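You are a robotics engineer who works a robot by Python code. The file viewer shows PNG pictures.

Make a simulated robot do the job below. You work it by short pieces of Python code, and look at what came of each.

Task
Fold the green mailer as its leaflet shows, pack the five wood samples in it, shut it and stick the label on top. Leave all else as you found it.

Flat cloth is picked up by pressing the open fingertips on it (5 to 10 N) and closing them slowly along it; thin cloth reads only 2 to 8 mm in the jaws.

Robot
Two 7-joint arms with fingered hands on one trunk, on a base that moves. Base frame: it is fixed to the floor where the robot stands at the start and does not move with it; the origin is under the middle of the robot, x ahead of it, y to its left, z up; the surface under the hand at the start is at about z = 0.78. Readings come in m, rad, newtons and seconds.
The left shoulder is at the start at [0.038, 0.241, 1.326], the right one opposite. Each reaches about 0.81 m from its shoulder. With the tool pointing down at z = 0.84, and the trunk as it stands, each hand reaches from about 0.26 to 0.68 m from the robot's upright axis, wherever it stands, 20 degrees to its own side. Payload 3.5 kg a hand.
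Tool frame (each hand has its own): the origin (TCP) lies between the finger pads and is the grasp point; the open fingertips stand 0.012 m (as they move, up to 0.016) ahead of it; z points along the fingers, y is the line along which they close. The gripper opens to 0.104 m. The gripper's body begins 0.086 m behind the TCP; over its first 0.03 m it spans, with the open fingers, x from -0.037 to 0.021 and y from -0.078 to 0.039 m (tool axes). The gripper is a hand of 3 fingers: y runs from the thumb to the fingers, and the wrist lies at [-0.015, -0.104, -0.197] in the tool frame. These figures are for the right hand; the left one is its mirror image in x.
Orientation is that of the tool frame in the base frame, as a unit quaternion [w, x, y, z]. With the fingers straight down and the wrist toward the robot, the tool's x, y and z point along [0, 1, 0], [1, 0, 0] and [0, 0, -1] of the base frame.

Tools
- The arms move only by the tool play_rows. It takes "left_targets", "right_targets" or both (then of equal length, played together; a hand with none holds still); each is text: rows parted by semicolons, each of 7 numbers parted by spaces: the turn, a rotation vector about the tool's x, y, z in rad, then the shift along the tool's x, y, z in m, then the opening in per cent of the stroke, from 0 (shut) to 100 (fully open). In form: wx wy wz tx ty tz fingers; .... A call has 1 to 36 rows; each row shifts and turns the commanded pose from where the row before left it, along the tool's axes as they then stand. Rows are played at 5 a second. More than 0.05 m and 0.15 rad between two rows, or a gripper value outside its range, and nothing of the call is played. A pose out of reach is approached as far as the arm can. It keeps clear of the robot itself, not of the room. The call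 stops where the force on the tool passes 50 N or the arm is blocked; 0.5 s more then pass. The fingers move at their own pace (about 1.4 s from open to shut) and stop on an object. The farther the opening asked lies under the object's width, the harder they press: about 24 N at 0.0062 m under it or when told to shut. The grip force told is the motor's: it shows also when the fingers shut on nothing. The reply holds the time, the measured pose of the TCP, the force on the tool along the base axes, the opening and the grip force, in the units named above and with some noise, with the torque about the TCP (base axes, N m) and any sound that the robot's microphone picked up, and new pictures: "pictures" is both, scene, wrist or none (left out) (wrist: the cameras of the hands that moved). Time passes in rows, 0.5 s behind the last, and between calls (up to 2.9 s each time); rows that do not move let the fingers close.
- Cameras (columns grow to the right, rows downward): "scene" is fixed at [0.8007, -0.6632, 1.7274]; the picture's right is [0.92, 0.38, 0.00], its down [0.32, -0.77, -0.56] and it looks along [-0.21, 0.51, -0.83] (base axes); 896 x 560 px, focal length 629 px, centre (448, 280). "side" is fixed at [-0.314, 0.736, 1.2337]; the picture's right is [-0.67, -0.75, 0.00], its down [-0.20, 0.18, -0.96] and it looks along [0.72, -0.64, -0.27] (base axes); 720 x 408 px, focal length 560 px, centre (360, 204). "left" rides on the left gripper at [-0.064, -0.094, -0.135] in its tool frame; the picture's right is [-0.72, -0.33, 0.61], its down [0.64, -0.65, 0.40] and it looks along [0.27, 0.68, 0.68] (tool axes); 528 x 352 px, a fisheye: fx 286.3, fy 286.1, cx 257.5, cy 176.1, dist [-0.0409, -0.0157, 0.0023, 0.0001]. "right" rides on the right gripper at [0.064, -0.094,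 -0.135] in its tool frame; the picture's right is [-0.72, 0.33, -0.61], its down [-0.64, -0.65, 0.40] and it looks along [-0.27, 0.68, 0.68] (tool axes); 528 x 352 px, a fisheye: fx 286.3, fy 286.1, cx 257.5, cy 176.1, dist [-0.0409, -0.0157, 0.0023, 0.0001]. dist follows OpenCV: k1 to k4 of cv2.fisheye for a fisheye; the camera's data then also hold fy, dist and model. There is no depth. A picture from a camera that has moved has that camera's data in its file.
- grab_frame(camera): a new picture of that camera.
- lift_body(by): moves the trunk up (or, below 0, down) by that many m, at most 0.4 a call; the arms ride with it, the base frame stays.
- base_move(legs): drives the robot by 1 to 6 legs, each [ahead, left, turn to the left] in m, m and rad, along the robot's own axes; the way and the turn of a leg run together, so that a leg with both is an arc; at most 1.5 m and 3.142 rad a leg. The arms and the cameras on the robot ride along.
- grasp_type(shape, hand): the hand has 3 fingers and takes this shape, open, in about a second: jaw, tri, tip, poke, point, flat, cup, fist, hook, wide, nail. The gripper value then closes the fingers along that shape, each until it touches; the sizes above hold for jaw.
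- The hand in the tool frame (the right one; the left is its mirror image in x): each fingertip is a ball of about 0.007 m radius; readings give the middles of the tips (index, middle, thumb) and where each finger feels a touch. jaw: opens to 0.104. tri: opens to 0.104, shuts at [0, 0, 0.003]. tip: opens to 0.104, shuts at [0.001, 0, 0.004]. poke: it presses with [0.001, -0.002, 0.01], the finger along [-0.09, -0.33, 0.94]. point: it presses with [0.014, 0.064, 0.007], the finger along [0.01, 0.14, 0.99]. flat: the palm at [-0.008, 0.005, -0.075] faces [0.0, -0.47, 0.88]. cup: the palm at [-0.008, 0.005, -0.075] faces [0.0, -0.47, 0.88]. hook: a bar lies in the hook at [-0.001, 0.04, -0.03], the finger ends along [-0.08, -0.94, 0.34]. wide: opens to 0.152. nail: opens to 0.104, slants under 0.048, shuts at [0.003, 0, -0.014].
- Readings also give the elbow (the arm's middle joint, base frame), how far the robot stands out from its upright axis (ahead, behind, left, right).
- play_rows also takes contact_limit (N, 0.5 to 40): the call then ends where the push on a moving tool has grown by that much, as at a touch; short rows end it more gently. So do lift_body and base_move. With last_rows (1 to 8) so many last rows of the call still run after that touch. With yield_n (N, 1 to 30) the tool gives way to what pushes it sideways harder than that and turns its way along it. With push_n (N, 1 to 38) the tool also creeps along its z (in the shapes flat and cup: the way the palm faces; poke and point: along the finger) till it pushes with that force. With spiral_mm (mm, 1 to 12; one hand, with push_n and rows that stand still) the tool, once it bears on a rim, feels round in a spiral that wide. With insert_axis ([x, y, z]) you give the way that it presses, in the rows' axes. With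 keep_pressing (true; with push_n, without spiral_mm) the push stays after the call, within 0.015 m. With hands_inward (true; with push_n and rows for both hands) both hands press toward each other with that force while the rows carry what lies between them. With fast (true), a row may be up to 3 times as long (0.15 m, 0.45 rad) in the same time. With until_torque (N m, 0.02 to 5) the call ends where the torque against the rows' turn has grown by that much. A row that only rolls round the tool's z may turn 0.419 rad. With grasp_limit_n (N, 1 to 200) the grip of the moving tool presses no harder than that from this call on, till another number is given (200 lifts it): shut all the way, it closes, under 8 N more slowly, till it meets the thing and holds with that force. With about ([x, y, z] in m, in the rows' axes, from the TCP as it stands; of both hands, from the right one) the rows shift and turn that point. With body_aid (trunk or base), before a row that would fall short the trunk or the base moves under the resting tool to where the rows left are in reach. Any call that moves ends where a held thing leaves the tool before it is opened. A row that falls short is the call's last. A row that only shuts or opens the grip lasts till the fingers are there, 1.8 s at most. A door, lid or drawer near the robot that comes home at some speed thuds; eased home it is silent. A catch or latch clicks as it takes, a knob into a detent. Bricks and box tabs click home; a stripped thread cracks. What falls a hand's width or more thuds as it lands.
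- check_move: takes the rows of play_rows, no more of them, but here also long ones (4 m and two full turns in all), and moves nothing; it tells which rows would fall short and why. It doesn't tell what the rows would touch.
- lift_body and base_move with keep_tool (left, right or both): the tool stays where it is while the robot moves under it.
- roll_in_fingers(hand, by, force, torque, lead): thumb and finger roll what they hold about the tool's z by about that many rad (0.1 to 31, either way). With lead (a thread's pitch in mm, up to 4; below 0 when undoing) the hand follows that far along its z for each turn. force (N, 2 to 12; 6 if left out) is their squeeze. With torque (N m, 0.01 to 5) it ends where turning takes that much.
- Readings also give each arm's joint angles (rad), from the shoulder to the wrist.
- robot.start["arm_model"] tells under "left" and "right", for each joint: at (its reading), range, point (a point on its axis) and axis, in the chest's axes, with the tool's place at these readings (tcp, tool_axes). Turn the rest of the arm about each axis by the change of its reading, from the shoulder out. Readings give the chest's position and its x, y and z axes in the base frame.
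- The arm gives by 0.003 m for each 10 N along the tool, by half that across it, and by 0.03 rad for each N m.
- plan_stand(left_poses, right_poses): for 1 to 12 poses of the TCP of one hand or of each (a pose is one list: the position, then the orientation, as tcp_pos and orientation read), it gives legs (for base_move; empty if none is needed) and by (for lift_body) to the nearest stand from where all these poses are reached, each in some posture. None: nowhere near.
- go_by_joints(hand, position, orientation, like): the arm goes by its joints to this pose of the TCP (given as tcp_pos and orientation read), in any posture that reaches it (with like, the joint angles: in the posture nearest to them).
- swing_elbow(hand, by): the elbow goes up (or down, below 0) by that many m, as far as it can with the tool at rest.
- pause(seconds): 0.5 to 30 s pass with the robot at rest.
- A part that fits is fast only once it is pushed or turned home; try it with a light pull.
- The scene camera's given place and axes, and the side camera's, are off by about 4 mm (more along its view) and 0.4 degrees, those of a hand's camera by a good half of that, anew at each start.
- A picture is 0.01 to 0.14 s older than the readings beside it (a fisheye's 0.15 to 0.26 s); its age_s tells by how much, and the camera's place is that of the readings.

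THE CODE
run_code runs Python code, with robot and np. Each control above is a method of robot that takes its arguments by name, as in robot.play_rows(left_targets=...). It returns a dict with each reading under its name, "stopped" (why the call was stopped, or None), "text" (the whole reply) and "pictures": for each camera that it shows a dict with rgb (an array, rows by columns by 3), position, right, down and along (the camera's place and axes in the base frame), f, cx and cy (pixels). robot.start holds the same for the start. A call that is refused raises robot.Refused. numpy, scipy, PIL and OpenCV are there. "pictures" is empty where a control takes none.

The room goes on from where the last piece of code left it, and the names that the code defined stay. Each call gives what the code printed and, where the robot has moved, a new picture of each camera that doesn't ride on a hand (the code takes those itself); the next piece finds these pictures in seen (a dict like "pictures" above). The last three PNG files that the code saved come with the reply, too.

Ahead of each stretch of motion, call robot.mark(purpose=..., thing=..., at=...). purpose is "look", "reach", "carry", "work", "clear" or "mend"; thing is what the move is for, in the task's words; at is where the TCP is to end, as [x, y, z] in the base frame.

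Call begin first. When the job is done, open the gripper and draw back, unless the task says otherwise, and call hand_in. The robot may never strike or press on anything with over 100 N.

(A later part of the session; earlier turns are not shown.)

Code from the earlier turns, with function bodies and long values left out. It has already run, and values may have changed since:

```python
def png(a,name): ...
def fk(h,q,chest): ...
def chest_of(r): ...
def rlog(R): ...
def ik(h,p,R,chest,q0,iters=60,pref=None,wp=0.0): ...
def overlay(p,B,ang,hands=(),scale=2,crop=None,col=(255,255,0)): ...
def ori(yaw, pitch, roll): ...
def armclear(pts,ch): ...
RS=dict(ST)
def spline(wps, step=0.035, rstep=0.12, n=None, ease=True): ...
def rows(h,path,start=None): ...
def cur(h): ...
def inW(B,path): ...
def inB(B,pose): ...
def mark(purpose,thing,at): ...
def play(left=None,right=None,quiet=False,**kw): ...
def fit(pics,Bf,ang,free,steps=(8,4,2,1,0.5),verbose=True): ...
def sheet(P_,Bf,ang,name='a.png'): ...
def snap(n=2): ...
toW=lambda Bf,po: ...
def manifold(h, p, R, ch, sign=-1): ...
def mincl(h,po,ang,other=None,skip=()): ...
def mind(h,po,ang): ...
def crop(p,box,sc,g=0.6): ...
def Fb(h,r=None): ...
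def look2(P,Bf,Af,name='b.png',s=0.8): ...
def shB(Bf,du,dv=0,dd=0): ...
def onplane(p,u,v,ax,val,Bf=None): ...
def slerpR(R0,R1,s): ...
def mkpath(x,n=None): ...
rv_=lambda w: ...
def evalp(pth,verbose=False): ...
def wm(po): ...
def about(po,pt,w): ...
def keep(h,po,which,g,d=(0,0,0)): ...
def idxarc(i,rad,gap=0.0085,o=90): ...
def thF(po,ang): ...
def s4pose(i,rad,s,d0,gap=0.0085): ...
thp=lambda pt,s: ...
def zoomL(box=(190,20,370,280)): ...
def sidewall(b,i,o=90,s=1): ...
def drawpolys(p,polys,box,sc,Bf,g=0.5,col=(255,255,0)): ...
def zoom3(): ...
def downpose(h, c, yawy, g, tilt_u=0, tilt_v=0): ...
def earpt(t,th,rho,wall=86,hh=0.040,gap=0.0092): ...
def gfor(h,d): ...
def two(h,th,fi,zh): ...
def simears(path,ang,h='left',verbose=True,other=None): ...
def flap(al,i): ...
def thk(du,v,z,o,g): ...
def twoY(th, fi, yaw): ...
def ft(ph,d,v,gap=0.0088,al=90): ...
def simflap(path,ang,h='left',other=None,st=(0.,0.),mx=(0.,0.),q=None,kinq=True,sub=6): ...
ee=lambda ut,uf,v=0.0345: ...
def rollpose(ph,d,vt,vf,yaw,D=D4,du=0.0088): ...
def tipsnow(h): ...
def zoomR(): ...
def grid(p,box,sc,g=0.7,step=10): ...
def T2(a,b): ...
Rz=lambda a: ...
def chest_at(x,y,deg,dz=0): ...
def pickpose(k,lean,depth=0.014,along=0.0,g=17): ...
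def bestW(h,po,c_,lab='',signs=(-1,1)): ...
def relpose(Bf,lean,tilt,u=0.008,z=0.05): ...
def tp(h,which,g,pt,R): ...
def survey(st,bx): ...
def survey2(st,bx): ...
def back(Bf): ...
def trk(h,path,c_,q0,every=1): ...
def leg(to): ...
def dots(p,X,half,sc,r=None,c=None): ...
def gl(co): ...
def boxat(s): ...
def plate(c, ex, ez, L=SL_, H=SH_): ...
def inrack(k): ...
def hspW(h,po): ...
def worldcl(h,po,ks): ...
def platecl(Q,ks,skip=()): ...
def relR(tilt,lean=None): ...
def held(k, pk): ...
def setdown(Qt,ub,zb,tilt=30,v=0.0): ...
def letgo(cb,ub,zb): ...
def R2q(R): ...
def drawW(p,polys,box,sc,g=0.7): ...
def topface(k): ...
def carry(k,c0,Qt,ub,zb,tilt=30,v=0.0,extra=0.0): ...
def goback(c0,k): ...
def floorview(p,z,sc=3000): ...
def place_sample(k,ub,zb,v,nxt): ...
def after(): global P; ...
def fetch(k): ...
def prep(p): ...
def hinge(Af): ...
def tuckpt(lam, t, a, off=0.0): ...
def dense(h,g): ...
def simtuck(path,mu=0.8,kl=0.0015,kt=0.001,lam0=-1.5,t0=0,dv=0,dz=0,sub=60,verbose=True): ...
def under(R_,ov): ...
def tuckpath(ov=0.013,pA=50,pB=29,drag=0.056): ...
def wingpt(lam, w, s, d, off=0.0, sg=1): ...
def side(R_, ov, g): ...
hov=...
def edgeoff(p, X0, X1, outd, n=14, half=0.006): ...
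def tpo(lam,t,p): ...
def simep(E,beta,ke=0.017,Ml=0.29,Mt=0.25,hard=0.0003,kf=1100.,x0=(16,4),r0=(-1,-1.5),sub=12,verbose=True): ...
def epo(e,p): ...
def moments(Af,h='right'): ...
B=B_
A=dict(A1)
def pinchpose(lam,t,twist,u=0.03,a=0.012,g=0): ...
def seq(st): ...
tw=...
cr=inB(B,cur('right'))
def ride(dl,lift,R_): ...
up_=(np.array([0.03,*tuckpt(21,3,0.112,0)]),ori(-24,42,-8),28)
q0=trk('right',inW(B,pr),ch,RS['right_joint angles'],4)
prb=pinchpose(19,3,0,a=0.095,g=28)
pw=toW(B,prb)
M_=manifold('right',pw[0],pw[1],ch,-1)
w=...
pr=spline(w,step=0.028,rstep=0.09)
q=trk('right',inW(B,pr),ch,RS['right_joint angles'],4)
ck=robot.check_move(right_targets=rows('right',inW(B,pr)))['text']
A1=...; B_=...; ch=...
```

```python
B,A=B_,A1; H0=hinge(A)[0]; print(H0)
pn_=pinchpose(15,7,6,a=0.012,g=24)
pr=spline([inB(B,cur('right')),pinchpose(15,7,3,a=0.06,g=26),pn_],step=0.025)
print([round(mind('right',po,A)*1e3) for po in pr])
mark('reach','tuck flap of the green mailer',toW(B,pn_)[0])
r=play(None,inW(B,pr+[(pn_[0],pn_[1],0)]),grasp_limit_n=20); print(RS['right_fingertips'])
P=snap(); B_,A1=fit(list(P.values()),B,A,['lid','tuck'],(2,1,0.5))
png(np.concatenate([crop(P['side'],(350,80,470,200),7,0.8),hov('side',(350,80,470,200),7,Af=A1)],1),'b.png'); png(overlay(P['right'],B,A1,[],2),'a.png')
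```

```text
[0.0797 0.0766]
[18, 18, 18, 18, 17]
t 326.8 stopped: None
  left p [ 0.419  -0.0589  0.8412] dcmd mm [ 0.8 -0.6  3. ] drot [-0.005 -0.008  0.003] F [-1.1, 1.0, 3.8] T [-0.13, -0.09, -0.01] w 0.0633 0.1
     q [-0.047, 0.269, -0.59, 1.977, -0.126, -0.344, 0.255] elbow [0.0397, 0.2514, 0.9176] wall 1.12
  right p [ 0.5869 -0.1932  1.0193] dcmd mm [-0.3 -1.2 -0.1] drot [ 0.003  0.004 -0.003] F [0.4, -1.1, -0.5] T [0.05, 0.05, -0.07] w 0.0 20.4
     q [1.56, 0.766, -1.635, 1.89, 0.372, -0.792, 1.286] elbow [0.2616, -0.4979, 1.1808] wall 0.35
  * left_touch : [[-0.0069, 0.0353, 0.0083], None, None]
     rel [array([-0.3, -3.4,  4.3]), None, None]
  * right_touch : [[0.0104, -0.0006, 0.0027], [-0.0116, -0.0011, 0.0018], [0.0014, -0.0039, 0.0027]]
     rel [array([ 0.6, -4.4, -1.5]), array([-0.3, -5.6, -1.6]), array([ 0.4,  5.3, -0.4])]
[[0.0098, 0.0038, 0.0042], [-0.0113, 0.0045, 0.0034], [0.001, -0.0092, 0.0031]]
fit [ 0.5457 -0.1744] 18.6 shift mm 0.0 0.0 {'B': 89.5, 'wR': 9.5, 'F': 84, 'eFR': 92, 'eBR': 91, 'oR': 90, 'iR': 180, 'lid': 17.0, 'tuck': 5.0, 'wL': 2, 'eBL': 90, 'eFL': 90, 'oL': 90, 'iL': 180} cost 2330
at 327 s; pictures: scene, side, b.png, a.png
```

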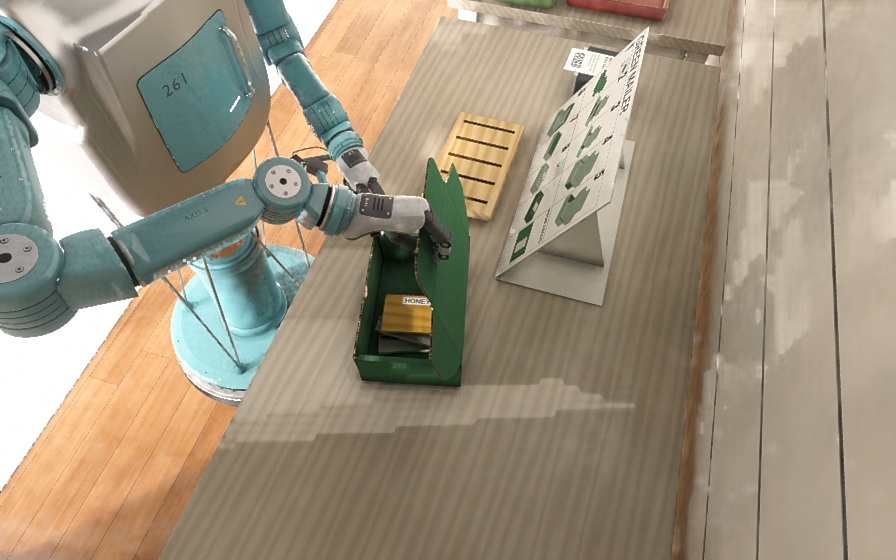

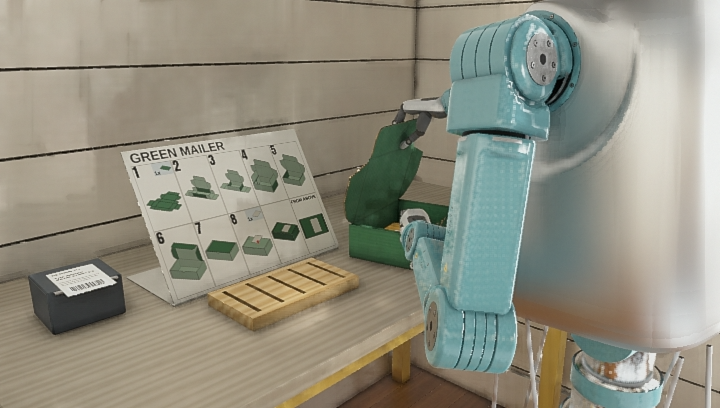

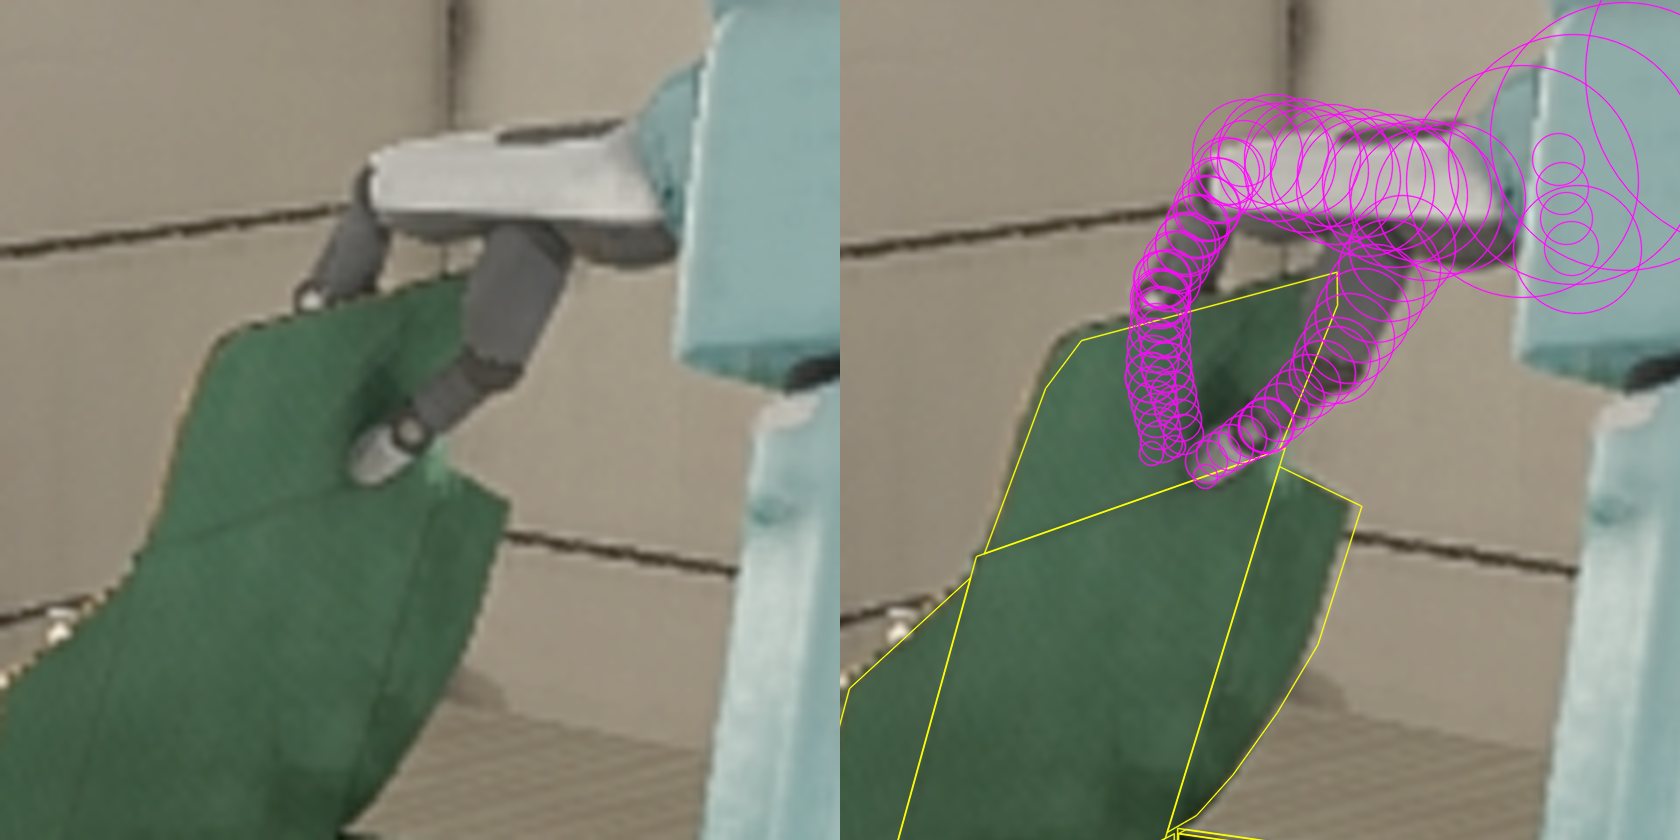

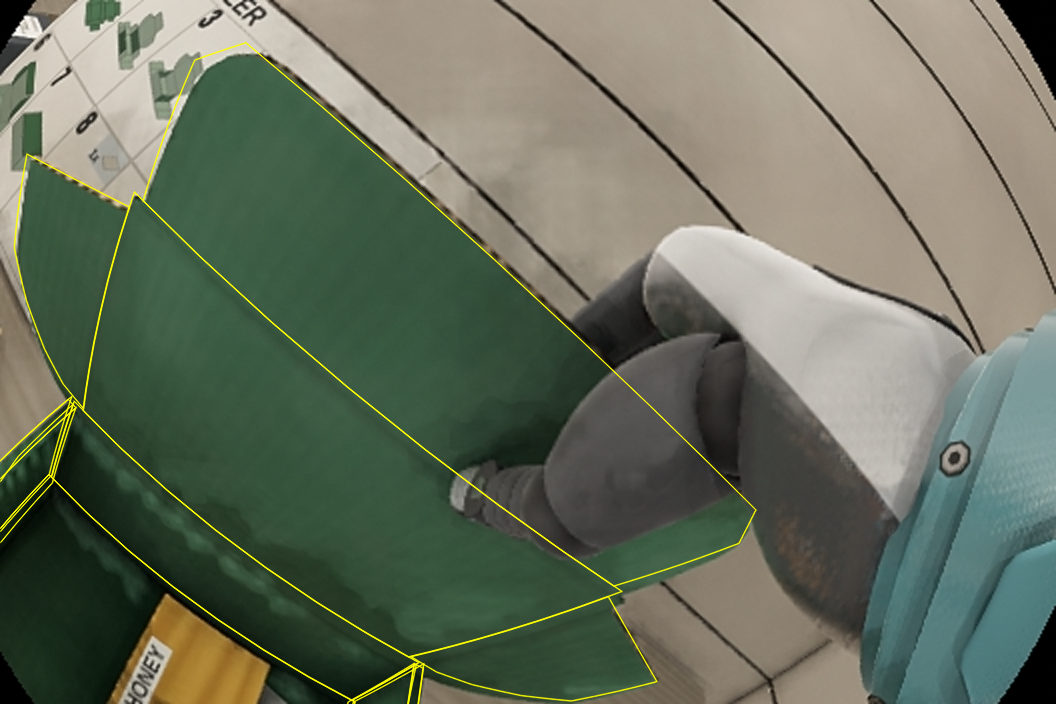

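```python
def pinchpose(lam,t,twist,u=0.03,a=0.012,g=0):
    c=tuckpt(lam,t,a); p=90-(lam+t)-twist; R_=ori(0,p,0); return (np.array([u,c[0],c[1]])-R_@[0,-0.0022,0.003],R_,g)
cr=inB(B,cur('right')); print(cr[0],pinchpose(16,7,5)[0])
w=[cr,pinchpose(25,10,16),pinchpose(30,20,21),pinchpose(30,30,22),pinchpose(27,41,22)]
pr=spline(w,step=0.012,rstep=0.085); print(len(pr)); trk('right',inW(B,pr),ch,RS['right_joint angles'],3)
mark('work','tuck flap of the green mailer',toW(B,pr[-1])[0])
r=play(None,inW(B,pr+[pr[-1]]*3)); print(RS['right_fingertips'],Fb('right'),Fb('left'))
P=snap(); B_,A1=fit(list(P.values()),B,dict(A,lid=28,tuck=38),['lid','tuck'],(8,4,2,1)); B_,A1=fit(list(P.values()),B,A1,['x','y','yaw','lid','tuck','B'],(4,2,1,0.5)); sheet(P,B_,A1)
```

```text
[0.03   0.0338 0.2397] [0.03   0.0329 0.2399]
16
   0 [ 1.52  0.79 -1.61  1.92  0.26 -0.79  1.34] e 0.0000 m 0.59 body 0.20 [ 0.26 -0.5   1.17]
   3 [ 1.33  0.84 -1.53  2.   -0.12 -0.79  1.51] e 0.0000 m 0.51 body 0.18 [ 0.23 -0.51  1.14]
   6 [ 1.07  0.87 -1.42  2.01 -0.66 -0.77  1.78] e 0.0001 m 0.51 body 0.17 [ 0.2  -0.52  1.09]
   9 [ 0.86  0.83 -1.36  1.89 -1.25 -0.84  2.15] e 0.0001 m 0.62 body 0.17 [ 0.18 -0.51  1.05]
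   12 [ 0.81  0.75 -1.38  1.71 -1.61 -1.02  2.41] e 0.0000 m 0.59 body 0.17 [ 0.18 -0.49  1.03]
   15 [ 0.81  0.65 -1.4   1.53 -1.78 -1.16  2.56] e 0.0000 m 0.45 body 0.18 [ 0.2  -0.47  1.02]
t 330.8 stopped: None
  left p [ 0.4189 -0.0591  0.8413] dcmd mm [ 0.7 -0.8  3.1] drot [-0.004 -0.01   0.004] F [0.1, 0.3, 5.2] T [-0.09, -0.1, 0.02] w 0.0637 0.0
     q [-0.047, 0.269, -0.59, 1.976, -0.124, -0.342, 0.255] elbow [0.0431, 0.2505, 0.9194] wall 1.12
  right p [ 0.551  -0.2048  1.0007] dcmd mm [ 0.1 -0.5 -0. ] drot [0.002 0.009 0.002] F [-0.4, 0.8, -0.1] T [-0.06, 0.28, 0.01] w 0.0 20.0
     q [0.817, 0.658, -1.41, 1.536, -1.763, -1.168, 2.557] elbow [0.1964, -0.4671, 1.0207] wall 0.39
  * left_mean force : [0.25, 0.47, 4.54]
  * left_touch : [[-0.0074, 0.0358, 0.008], None, None]
     rel [array([-0.8, -2.9,  4. ]), None, None]
  * right_mean force : [-0.16, 0.17, 0.27]
  * right_touch : [[0.0067, 0.0002, 0.003], [-0.0102, -0.0009, 0.0015], [0.0008, -0.0036, 0.0042]]
     rel [array([ 0.7, -3. , -0.7]), array([ 0.5, -4.3, -1.2]), array([0. , 5.6, 1.8])]
[[0.006, 0.0032, 0.0037], [-0.0107, 0.0034, 0.0027], [0.0008, -0.0092, 0.0024]] [-0.2 -0.1  0.3] [-0.4  0.4  4.5]
fit [ 0.5457 -0.1744] 18.6 shift mm 0.0 0.0 {'B': 89.5, 'wR': 9.5, 'F': 84, 'eFR': 92, 'eBR': 91, 'oR': 90, 'iR': 180, 'lid': 28, 'tuck': 49, 'wL': 2, 'eBL': 90, 'eFL': 90, 'oL': 90, 'iL': 180} cost 2566
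fit [ 0.5476 -0.1737] 20.0 shift mm 0.0 2.0 {'B': 89.5, 'wR': 9.5, 'F': 84, 'eFR': 92, 'eBR': 91, 'oR': 90, 'iR': 180, 'lid': 28, 'tuck': 48, 'wL': 2, 'eBL': 90, 'eFL': 90, 'oL': 90, 'iL': 180} cost 2051
at 331 s; pictures: scene, side, a.png
```

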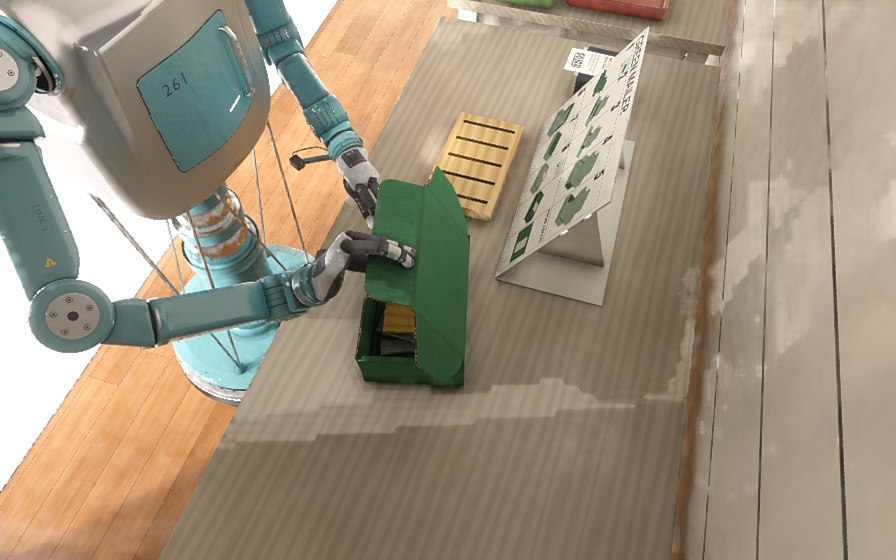

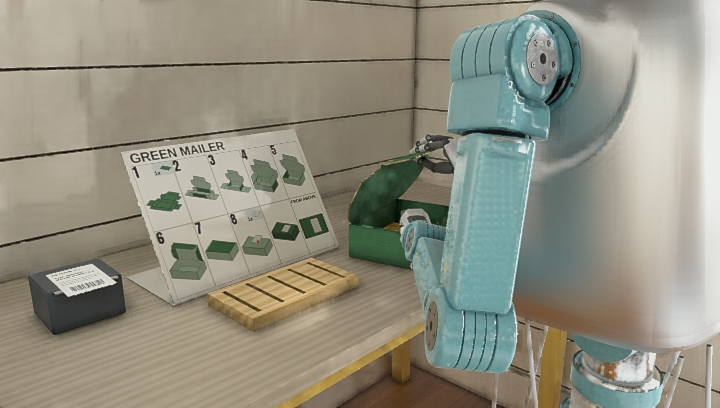

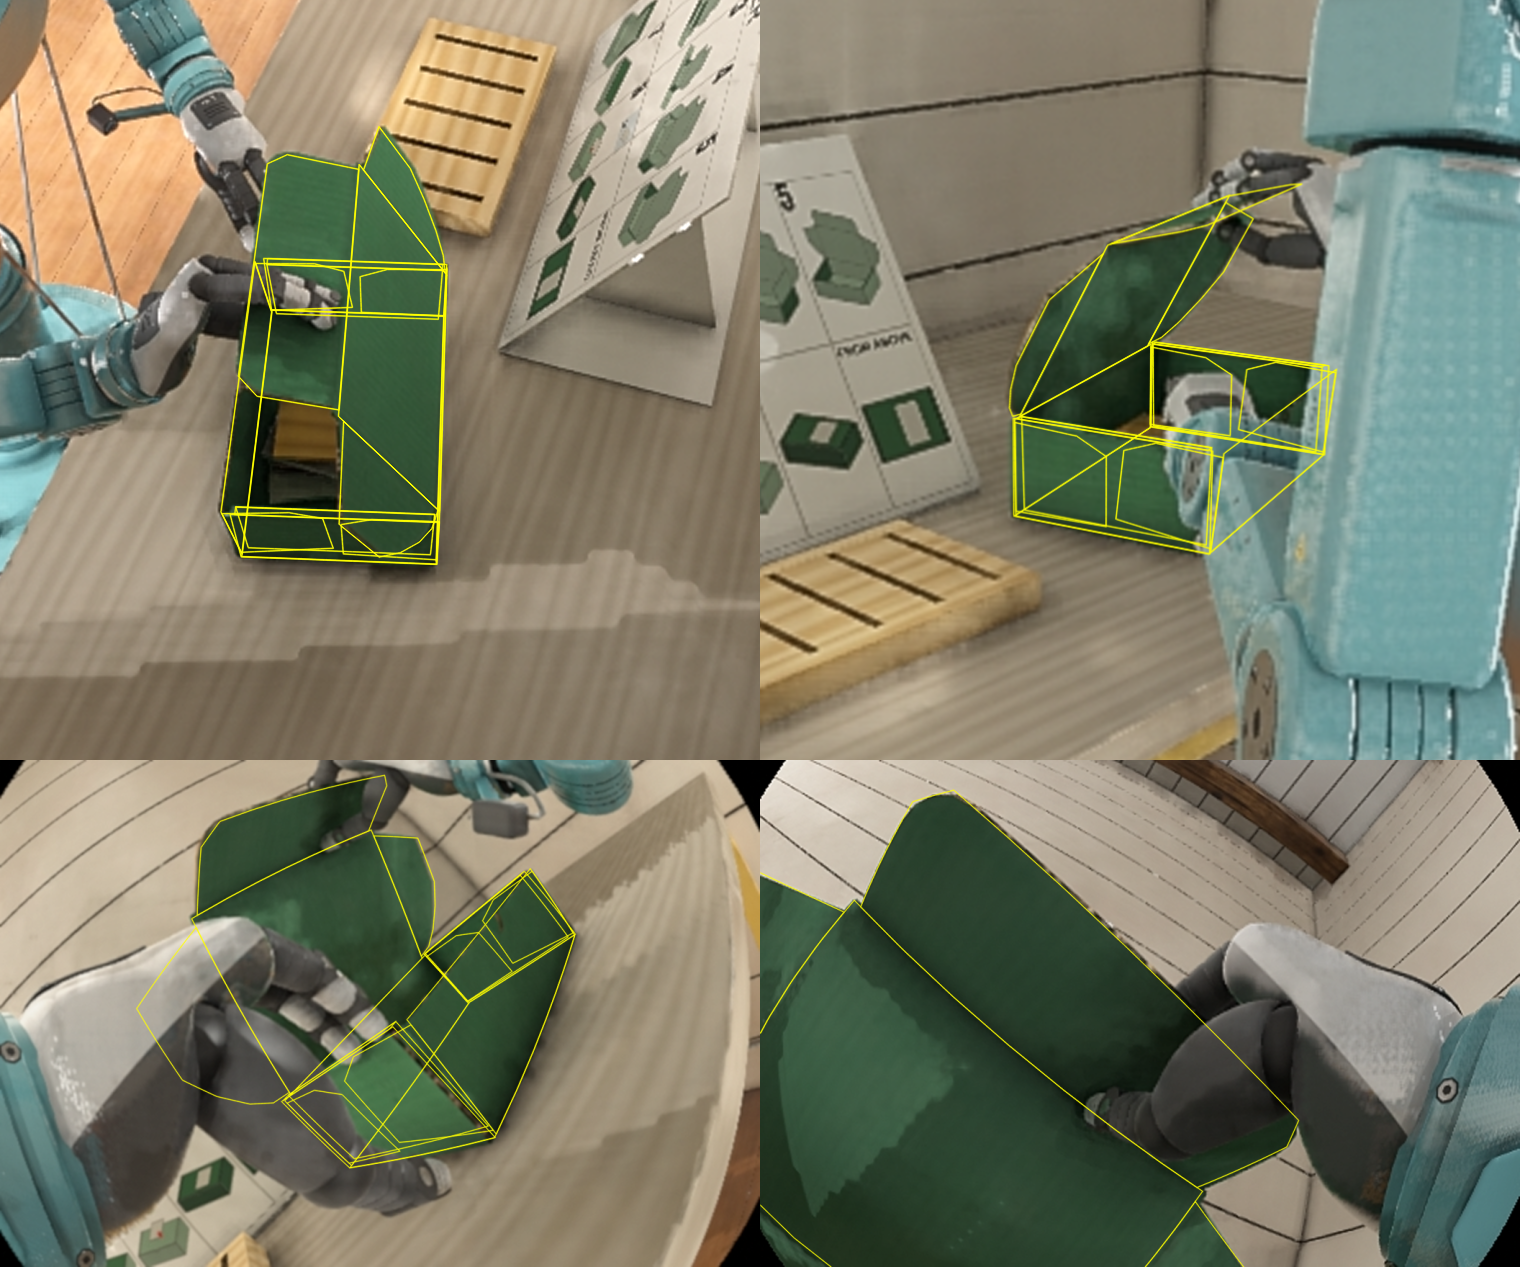

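```python
B,A=B_,A1; H0=hinge(A)[0]; cr=inB(B,cur('right')); print(cr[0],pinchpose(27.5,48,14.5)[0],np.degrees(rlog(cr[1]@ori(0,0,0).T)))
dR=cr[1]@ori(0,0,0).T; dp=cr[0]-pinchpose(27.5,48,14.5)[0]
def pp2(lam,t,dz=0):
    po=pinchpose(lam,t,14.5); return (po[0]+dp+[0,0,dz],po[1],0)
w=[cr,pp2(20,60,-0.0008),pp2(10,72,-0.0012)]
pr=spline(w,step=0.011,rstep=0.08); print(len(pr)); trk('right',inW(B,pr),ch,RS['right_joint angles'],2)
print(mincl('right',pr[-1],dict(A,lid=10.5,tuck=72),inB(B,cur('left')),skip=('tuck','lid')))
mark('work','tuck flap of the green mailer',toW(B,pr[-1])[0])
r=play(None,inW(B,pr+[pr[-1]]*3)); print(RS['right_fingertips'],Fb('right'),Fb('left'))
P=snap(); B_,A1=fit(list(P.values()),B,dict(A,lid=11,tuck=72),['x','y','yaw','lid','tuck','B'],(4,2,1,0.5)); sheet(P,B_,A1)
```

```text
[ 0.0298 -0.0073  0.221 ] [ 0.03   -0.0063  0.2189] [ 0.   0.  -1.4]
5
   0 [ 0.83  0.63 -1.41  1.48 -1.79 -1.19  2.6 ] e 0.0000 m 0.41 body 0.18 [ 0.2  -0.46  1.02]
   2 [ 0.87  0.54 -1.42  1.33 -1.85 -1.23  2.69] e 0.0000 m 0.31 body 0.18 [ 0.22 -0.44  1.02]
   4 [ 0.9   0.49 -1.41  1.23 -1.86 -1.25  2.73] e 0.0000 m 0.27 body 0.18 [ 0.23 -0.42  1.02]
wrist-F 12 wrist-eFR 47 wrist-bR 49
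t 332.5 stopped: None
  left p [ 0.4191 -0.0591  0.8413] dcmd mm [ 0.9 -0.8  3.1] drot [-0.004 -0.01   0.004] F [1.2, 0.2, 4.5] T [-0.1, -0.09, 0.03] w 0.0646 0.0
     q [-0.045, 0.269, -0.59, 1.976, -0.124, -0.342, 0.255] elbow [0.0431, 0.2505, 0.9194] wall 1.12
  right p [ 0.5899 -0.1889  1.0122] dcmd mm [-2.3  0.3 -0.7] drot [-0.001  0.011  0.   ] F [-2.2, 0.1, -0.3] T [-0.06, 0.29, 0.03] w 0.0 20.3
     q [0.895, 0.49, -1.41, 1.244, -1.855, -1.237, 2.73] elbow [0.2295, -0.4224, 1.0181] wall 0.43
  * left_mean force : [0.55, 0.42, 4.28]
  * left_touch : [[-0.0074, 0.0366, 0.0079], None, None]
     rel [array([-0.8, -2.1,  3.9]), None, None]
  * right_mean force : [-1.38, 0.08, -0.02]
  * right_touch : [[0.0074, -0.0009, 0.0029], [-0.0115, -0.0011, 0.0009], [0.0004, -0.005, 0.0044]]
     rel [array([ 1.4, -4.1, -0.8]), array([-0.8, -4.5, -1.8]), array([-0.5,  4.3,  1.3])]
[[0.006, 0.0032, 0.0037], [-0.0107, 0.0034, 0.0027], [0.0009, -0.0093, 0.0031]] [-0.5 -1.3 -0. ] [-0.2  0.7  4.3]
fit [ 0.5493 -0.1726] 20.9 shift mm -0.5 2.0 {'B': 89.5, 'wR': 9.5, 'F': 84, 'eFR': 92, 'eBR': 91, 'oR': 90, 'iR': 180, 'lid': 11, 'tuck': 72, 'wL': 2, 'eBL': 90, 'eFL': 90, 'oL': 90, 'iL': 180} cost 2274
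at 333 s; pictures: scene, side, a.png
```

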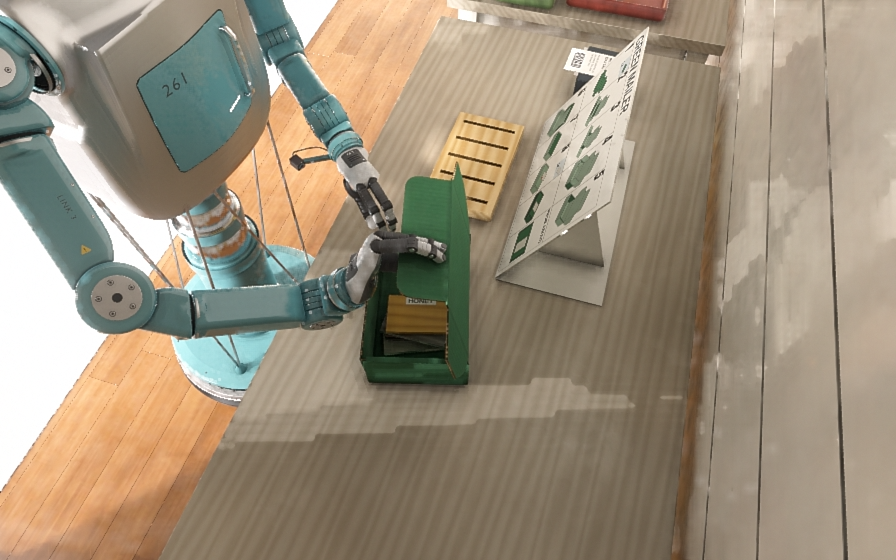

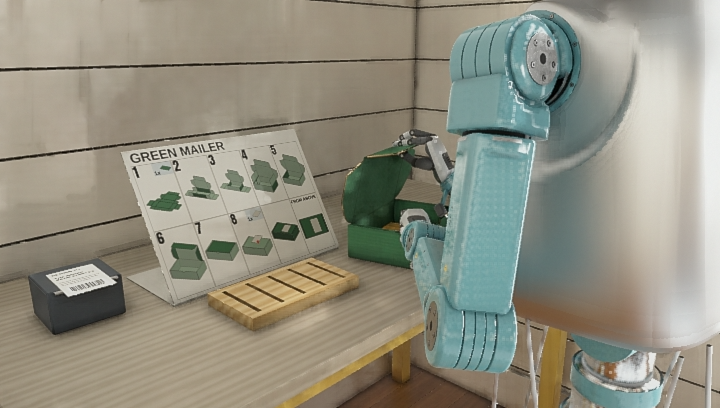

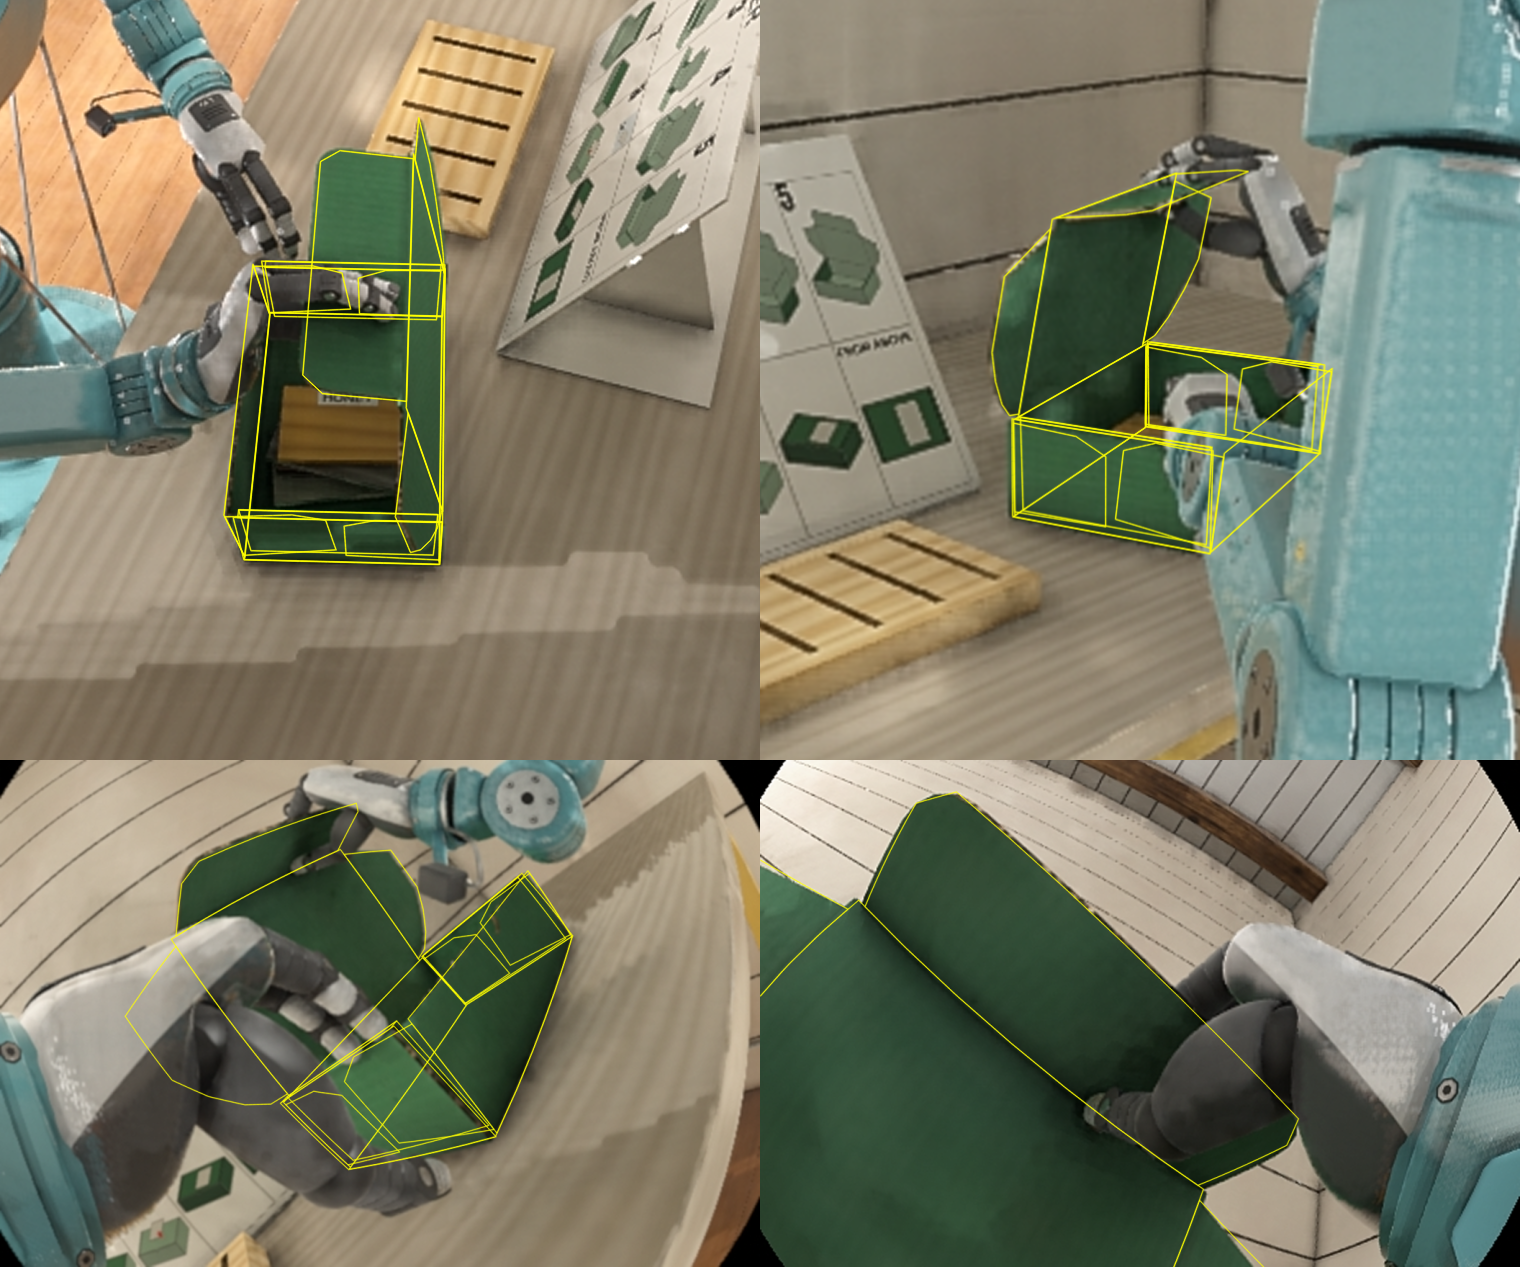

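```python
import inspect
B,A=B_,A1; H0=hinge(A)[0]
print(A, H0)
names='cam snap proj ray tri onz overlay sheet hov drawpolys drawW floorview crop enh png dots edgeoff fit BoxF panels hinge tuckpt wingpt pinchpose ori tp slerpR about keep place tipof tipW tips dense under side mincl mind worldcl moments sh inW inB toW mirror R2q leg fk ik trk track bestW manifold margin armclear wall_d chest_at chest_of survey2 seq spline cur meas rows pad check play took getcmd show Fb mark'.split()
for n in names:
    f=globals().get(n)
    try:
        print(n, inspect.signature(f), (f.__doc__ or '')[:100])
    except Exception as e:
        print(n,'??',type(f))
```

```text
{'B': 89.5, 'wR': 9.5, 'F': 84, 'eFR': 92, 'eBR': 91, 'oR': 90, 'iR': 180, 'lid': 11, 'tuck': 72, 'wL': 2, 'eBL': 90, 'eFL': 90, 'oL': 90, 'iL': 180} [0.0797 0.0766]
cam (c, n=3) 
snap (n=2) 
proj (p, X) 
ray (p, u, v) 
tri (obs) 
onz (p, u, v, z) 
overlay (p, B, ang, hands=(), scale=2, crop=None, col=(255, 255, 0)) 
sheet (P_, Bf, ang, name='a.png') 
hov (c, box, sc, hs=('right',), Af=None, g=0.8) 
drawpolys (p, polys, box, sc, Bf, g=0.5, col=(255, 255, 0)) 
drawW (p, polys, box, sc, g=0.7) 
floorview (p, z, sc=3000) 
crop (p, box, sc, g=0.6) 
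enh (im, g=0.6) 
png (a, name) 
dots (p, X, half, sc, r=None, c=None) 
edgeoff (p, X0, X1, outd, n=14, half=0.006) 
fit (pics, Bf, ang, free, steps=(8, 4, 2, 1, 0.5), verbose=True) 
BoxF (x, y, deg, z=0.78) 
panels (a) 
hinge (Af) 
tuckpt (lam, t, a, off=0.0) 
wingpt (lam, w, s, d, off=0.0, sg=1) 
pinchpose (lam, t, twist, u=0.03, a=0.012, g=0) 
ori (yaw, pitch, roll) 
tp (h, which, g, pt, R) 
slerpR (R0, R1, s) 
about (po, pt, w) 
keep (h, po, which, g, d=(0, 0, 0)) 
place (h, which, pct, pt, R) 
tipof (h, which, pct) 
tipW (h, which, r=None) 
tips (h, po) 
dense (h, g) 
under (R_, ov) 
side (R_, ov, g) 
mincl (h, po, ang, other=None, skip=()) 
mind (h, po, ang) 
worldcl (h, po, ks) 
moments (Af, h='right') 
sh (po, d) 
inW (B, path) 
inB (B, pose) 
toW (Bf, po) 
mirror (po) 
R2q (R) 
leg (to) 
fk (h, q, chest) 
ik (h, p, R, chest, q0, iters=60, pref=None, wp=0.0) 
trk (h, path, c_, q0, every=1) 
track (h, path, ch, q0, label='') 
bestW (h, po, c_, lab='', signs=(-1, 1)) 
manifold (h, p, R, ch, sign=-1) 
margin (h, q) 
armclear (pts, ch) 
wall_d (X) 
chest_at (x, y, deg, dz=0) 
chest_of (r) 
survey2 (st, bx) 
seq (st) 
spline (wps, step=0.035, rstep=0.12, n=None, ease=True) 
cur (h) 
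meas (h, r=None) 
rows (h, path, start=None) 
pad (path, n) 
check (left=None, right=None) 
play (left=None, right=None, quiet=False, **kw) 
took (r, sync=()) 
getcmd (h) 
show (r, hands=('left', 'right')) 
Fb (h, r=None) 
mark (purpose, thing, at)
at 333 s; pictures: none, as the robot has not moved
```

```python
np.set_printoptions(precision=4,suppress=True,linewidth=160)
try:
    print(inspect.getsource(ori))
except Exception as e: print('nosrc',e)
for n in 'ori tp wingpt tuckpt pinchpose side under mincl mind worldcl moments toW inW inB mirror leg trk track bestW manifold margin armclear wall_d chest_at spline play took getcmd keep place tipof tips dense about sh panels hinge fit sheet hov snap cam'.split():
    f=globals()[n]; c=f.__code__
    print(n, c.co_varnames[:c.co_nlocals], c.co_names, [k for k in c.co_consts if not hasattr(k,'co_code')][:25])
print([a for a in dir(B) if not a.startswith('_')])
```

```text
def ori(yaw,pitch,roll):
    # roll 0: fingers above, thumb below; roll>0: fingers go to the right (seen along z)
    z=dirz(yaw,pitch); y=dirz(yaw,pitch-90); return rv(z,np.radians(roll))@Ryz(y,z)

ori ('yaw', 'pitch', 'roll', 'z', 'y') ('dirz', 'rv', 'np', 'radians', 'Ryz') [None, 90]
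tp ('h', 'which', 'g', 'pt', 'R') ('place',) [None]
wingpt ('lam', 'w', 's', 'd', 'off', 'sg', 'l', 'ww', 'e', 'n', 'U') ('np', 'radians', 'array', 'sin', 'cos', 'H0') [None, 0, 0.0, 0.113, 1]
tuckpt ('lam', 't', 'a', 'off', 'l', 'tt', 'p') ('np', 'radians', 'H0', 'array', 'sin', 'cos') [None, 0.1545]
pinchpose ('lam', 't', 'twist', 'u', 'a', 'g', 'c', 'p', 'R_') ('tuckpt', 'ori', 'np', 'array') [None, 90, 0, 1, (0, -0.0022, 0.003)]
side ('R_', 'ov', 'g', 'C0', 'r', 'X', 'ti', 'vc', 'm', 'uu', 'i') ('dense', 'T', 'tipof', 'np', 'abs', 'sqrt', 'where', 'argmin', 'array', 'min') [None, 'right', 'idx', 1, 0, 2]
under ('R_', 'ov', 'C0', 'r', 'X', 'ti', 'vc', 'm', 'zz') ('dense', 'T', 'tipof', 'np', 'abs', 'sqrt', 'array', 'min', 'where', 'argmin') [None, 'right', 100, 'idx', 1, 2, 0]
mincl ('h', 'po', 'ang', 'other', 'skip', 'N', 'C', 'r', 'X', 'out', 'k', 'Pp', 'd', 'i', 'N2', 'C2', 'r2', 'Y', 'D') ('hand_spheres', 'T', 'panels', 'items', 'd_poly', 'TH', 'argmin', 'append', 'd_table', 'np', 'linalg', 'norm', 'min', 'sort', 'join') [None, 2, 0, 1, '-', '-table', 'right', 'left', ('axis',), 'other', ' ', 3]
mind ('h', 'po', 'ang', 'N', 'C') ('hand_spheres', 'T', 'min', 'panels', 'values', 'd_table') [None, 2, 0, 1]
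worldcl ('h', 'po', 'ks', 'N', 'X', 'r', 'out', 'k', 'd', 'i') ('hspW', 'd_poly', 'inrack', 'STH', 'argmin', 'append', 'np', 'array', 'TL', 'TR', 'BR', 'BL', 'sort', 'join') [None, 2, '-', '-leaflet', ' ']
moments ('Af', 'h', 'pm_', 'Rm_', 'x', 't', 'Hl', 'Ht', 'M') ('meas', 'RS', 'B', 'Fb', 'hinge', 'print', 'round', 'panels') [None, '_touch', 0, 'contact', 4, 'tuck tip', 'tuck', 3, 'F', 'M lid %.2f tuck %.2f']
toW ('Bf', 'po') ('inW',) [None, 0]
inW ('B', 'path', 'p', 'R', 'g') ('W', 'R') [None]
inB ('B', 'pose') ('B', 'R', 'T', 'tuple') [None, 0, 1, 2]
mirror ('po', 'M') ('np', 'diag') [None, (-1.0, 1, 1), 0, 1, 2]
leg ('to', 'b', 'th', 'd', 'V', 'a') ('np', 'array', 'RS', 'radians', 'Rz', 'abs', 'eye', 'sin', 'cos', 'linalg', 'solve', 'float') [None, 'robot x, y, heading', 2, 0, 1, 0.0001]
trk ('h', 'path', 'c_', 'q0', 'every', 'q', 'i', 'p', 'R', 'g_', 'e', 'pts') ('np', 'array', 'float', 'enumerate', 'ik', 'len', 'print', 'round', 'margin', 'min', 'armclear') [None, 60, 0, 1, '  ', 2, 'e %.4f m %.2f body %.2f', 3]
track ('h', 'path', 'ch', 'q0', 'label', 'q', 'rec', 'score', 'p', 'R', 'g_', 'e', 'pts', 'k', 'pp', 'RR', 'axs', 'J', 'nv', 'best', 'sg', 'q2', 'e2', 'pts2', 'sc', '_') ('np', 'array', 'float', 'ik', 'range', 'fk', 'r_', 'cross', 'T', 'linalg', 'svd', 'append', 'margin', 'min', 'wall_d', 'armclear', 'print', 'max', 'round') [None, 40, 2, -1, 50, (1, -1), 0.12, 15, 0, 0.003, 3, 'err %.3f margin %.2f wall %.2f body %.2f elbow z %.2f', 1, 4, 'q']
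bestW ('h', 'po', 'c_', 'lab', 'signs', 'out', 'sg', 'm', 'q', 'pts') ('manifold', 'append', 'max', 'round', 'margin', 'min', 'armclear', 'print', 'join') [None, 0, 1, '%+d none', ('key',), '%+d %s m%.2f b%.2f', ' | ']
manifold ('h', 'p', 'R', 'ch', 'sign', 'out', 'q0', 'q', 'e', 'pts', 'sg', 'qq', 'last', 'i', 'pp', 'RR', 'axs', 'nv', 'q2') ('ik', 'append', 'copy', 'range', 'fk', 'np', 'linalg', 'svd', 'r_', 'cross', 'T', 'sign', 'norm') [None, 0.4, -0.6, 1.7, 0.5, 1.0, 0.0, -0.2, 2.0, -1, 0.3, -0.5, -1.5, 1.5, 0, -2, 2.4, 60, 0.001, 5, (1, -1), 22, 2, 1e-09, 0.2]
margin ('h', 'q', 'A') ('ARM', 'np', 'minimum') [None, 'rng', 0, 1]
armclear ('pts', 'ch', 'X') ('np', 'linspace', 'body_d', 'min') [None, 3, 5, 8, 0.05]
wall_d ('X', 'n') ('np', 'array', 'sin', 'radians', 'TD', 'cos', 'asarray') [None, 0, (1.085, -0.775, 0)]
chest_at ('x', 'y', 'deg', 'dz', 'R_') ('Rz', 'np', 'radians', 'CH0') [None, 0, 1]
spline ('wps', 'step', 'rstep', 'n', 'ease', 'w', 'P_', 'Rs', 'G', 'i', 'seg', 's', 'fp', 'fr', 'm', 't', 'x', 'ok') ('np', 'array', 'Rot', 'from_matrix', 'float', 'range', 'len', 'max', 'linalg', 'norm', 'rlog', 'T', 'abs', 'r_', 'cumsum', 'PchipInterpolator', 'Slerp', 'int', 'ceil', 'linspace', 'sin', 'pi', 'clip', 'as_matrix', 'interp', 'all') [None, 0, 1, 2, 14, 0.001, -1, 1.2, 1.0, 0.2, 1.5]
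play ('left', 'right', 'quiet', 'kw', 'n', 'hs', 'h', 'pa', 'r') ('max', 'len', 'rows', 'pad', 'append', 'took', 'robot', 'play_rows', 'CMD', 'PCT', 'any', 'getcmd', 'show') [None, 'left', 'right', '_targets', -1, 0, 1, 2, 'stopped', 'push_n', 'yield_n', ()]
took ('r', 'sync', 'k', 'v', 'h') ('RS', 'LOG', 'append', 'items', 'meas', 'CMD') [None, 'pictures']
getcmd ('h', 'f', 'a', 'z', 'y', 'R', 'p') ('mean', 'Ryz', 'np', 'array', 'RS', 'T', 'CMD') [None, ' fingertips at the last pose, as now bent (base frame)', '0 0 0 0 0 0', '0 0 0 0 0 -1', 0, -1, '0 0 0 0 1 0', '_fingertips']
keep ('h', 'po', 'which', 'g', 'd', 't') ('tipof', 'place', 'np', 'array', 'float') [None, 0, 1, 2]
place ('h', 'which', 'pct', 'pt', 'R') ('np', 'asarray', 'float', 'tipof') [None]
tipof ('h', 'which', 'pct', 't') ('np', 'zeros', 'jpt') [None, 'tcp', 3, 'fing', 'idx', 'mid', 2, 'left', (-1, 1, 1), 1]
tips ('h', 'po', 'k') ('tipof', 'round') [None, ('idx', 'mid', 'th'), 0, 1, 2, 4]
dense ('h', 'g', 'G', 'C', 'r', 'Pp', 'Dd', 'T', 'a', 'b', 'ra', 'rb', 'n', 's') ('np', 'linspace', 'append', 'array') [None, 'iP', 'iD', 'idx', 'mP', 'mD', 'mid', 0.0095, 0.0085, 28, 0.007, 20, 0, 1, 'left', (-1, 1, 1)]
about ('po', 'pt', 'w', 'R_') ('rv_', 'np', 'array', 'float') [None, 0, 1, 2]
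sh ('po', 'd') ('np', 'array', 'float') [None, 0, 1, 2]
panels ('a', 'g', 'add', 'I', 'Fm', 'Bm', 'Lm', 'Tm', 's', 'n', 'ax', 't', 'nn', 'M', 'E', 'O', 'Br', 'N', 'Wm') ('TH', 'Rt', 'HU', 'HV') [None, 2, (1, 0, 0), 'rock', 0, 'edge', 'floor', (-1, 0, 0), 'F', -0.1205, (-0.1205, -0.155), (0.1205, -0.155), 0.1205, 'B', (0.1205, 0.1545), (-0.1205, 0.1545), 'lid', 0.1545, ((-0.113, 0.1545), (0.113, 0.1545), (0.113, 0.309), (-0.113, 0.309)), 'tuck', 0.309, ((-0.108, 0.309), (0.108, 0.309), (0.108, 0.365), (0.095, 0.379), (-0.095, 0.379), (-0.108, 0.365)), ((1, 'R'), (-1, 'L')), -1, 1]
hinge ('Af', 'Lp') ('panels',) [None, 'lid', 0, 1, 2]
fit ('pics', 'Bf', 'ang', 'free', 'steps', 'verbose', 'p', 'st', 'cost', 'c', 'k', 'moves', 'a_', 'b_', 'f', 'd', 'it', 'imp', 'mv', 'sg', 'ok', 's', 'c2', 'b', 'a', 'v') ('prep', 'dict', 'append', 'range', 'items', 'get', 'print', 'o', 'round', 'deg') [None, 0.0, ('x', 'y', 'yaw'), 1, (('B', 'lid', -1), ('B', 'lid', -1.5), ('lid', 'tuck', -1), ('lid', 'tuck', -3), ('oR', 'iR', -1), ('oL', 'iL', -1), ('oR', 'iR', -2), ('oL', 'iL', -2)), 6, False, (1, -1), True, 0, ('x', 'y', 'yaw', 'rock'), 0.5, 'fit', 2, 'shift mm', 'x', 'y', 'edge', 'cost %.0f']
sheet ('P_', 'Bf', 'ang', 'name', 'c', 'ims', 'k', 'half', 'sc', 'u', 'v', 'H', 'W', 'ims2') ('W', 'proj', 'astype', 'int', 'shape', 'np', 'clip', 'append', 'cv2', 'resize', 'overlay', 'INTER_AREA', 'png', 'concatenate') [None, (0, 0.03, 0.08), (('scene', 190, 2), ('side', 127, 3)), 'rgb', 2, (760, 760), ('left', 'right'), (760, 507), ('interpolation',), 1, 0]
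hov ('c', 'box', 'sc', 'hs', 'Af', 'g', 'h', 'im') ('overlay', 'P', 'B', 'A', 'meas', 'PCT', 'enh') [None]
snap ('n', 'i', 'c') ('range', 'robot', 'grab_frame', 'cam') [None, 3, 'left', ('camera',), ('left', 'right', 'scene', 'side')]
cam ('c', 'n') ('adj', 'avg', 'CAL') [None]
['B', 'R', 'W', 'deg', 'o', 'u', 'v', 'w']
at 333 s; pictures: none, as the robot has not moved
```

```python
P=snap()
print(P.keys())
sheet(P,B,A)
png(P['scene']['rgb'],'b.png')
```

```text
dict_keys(['left', 'right', 'scene', 'side'])
at 333 s; pictures: a.png, b.png
```

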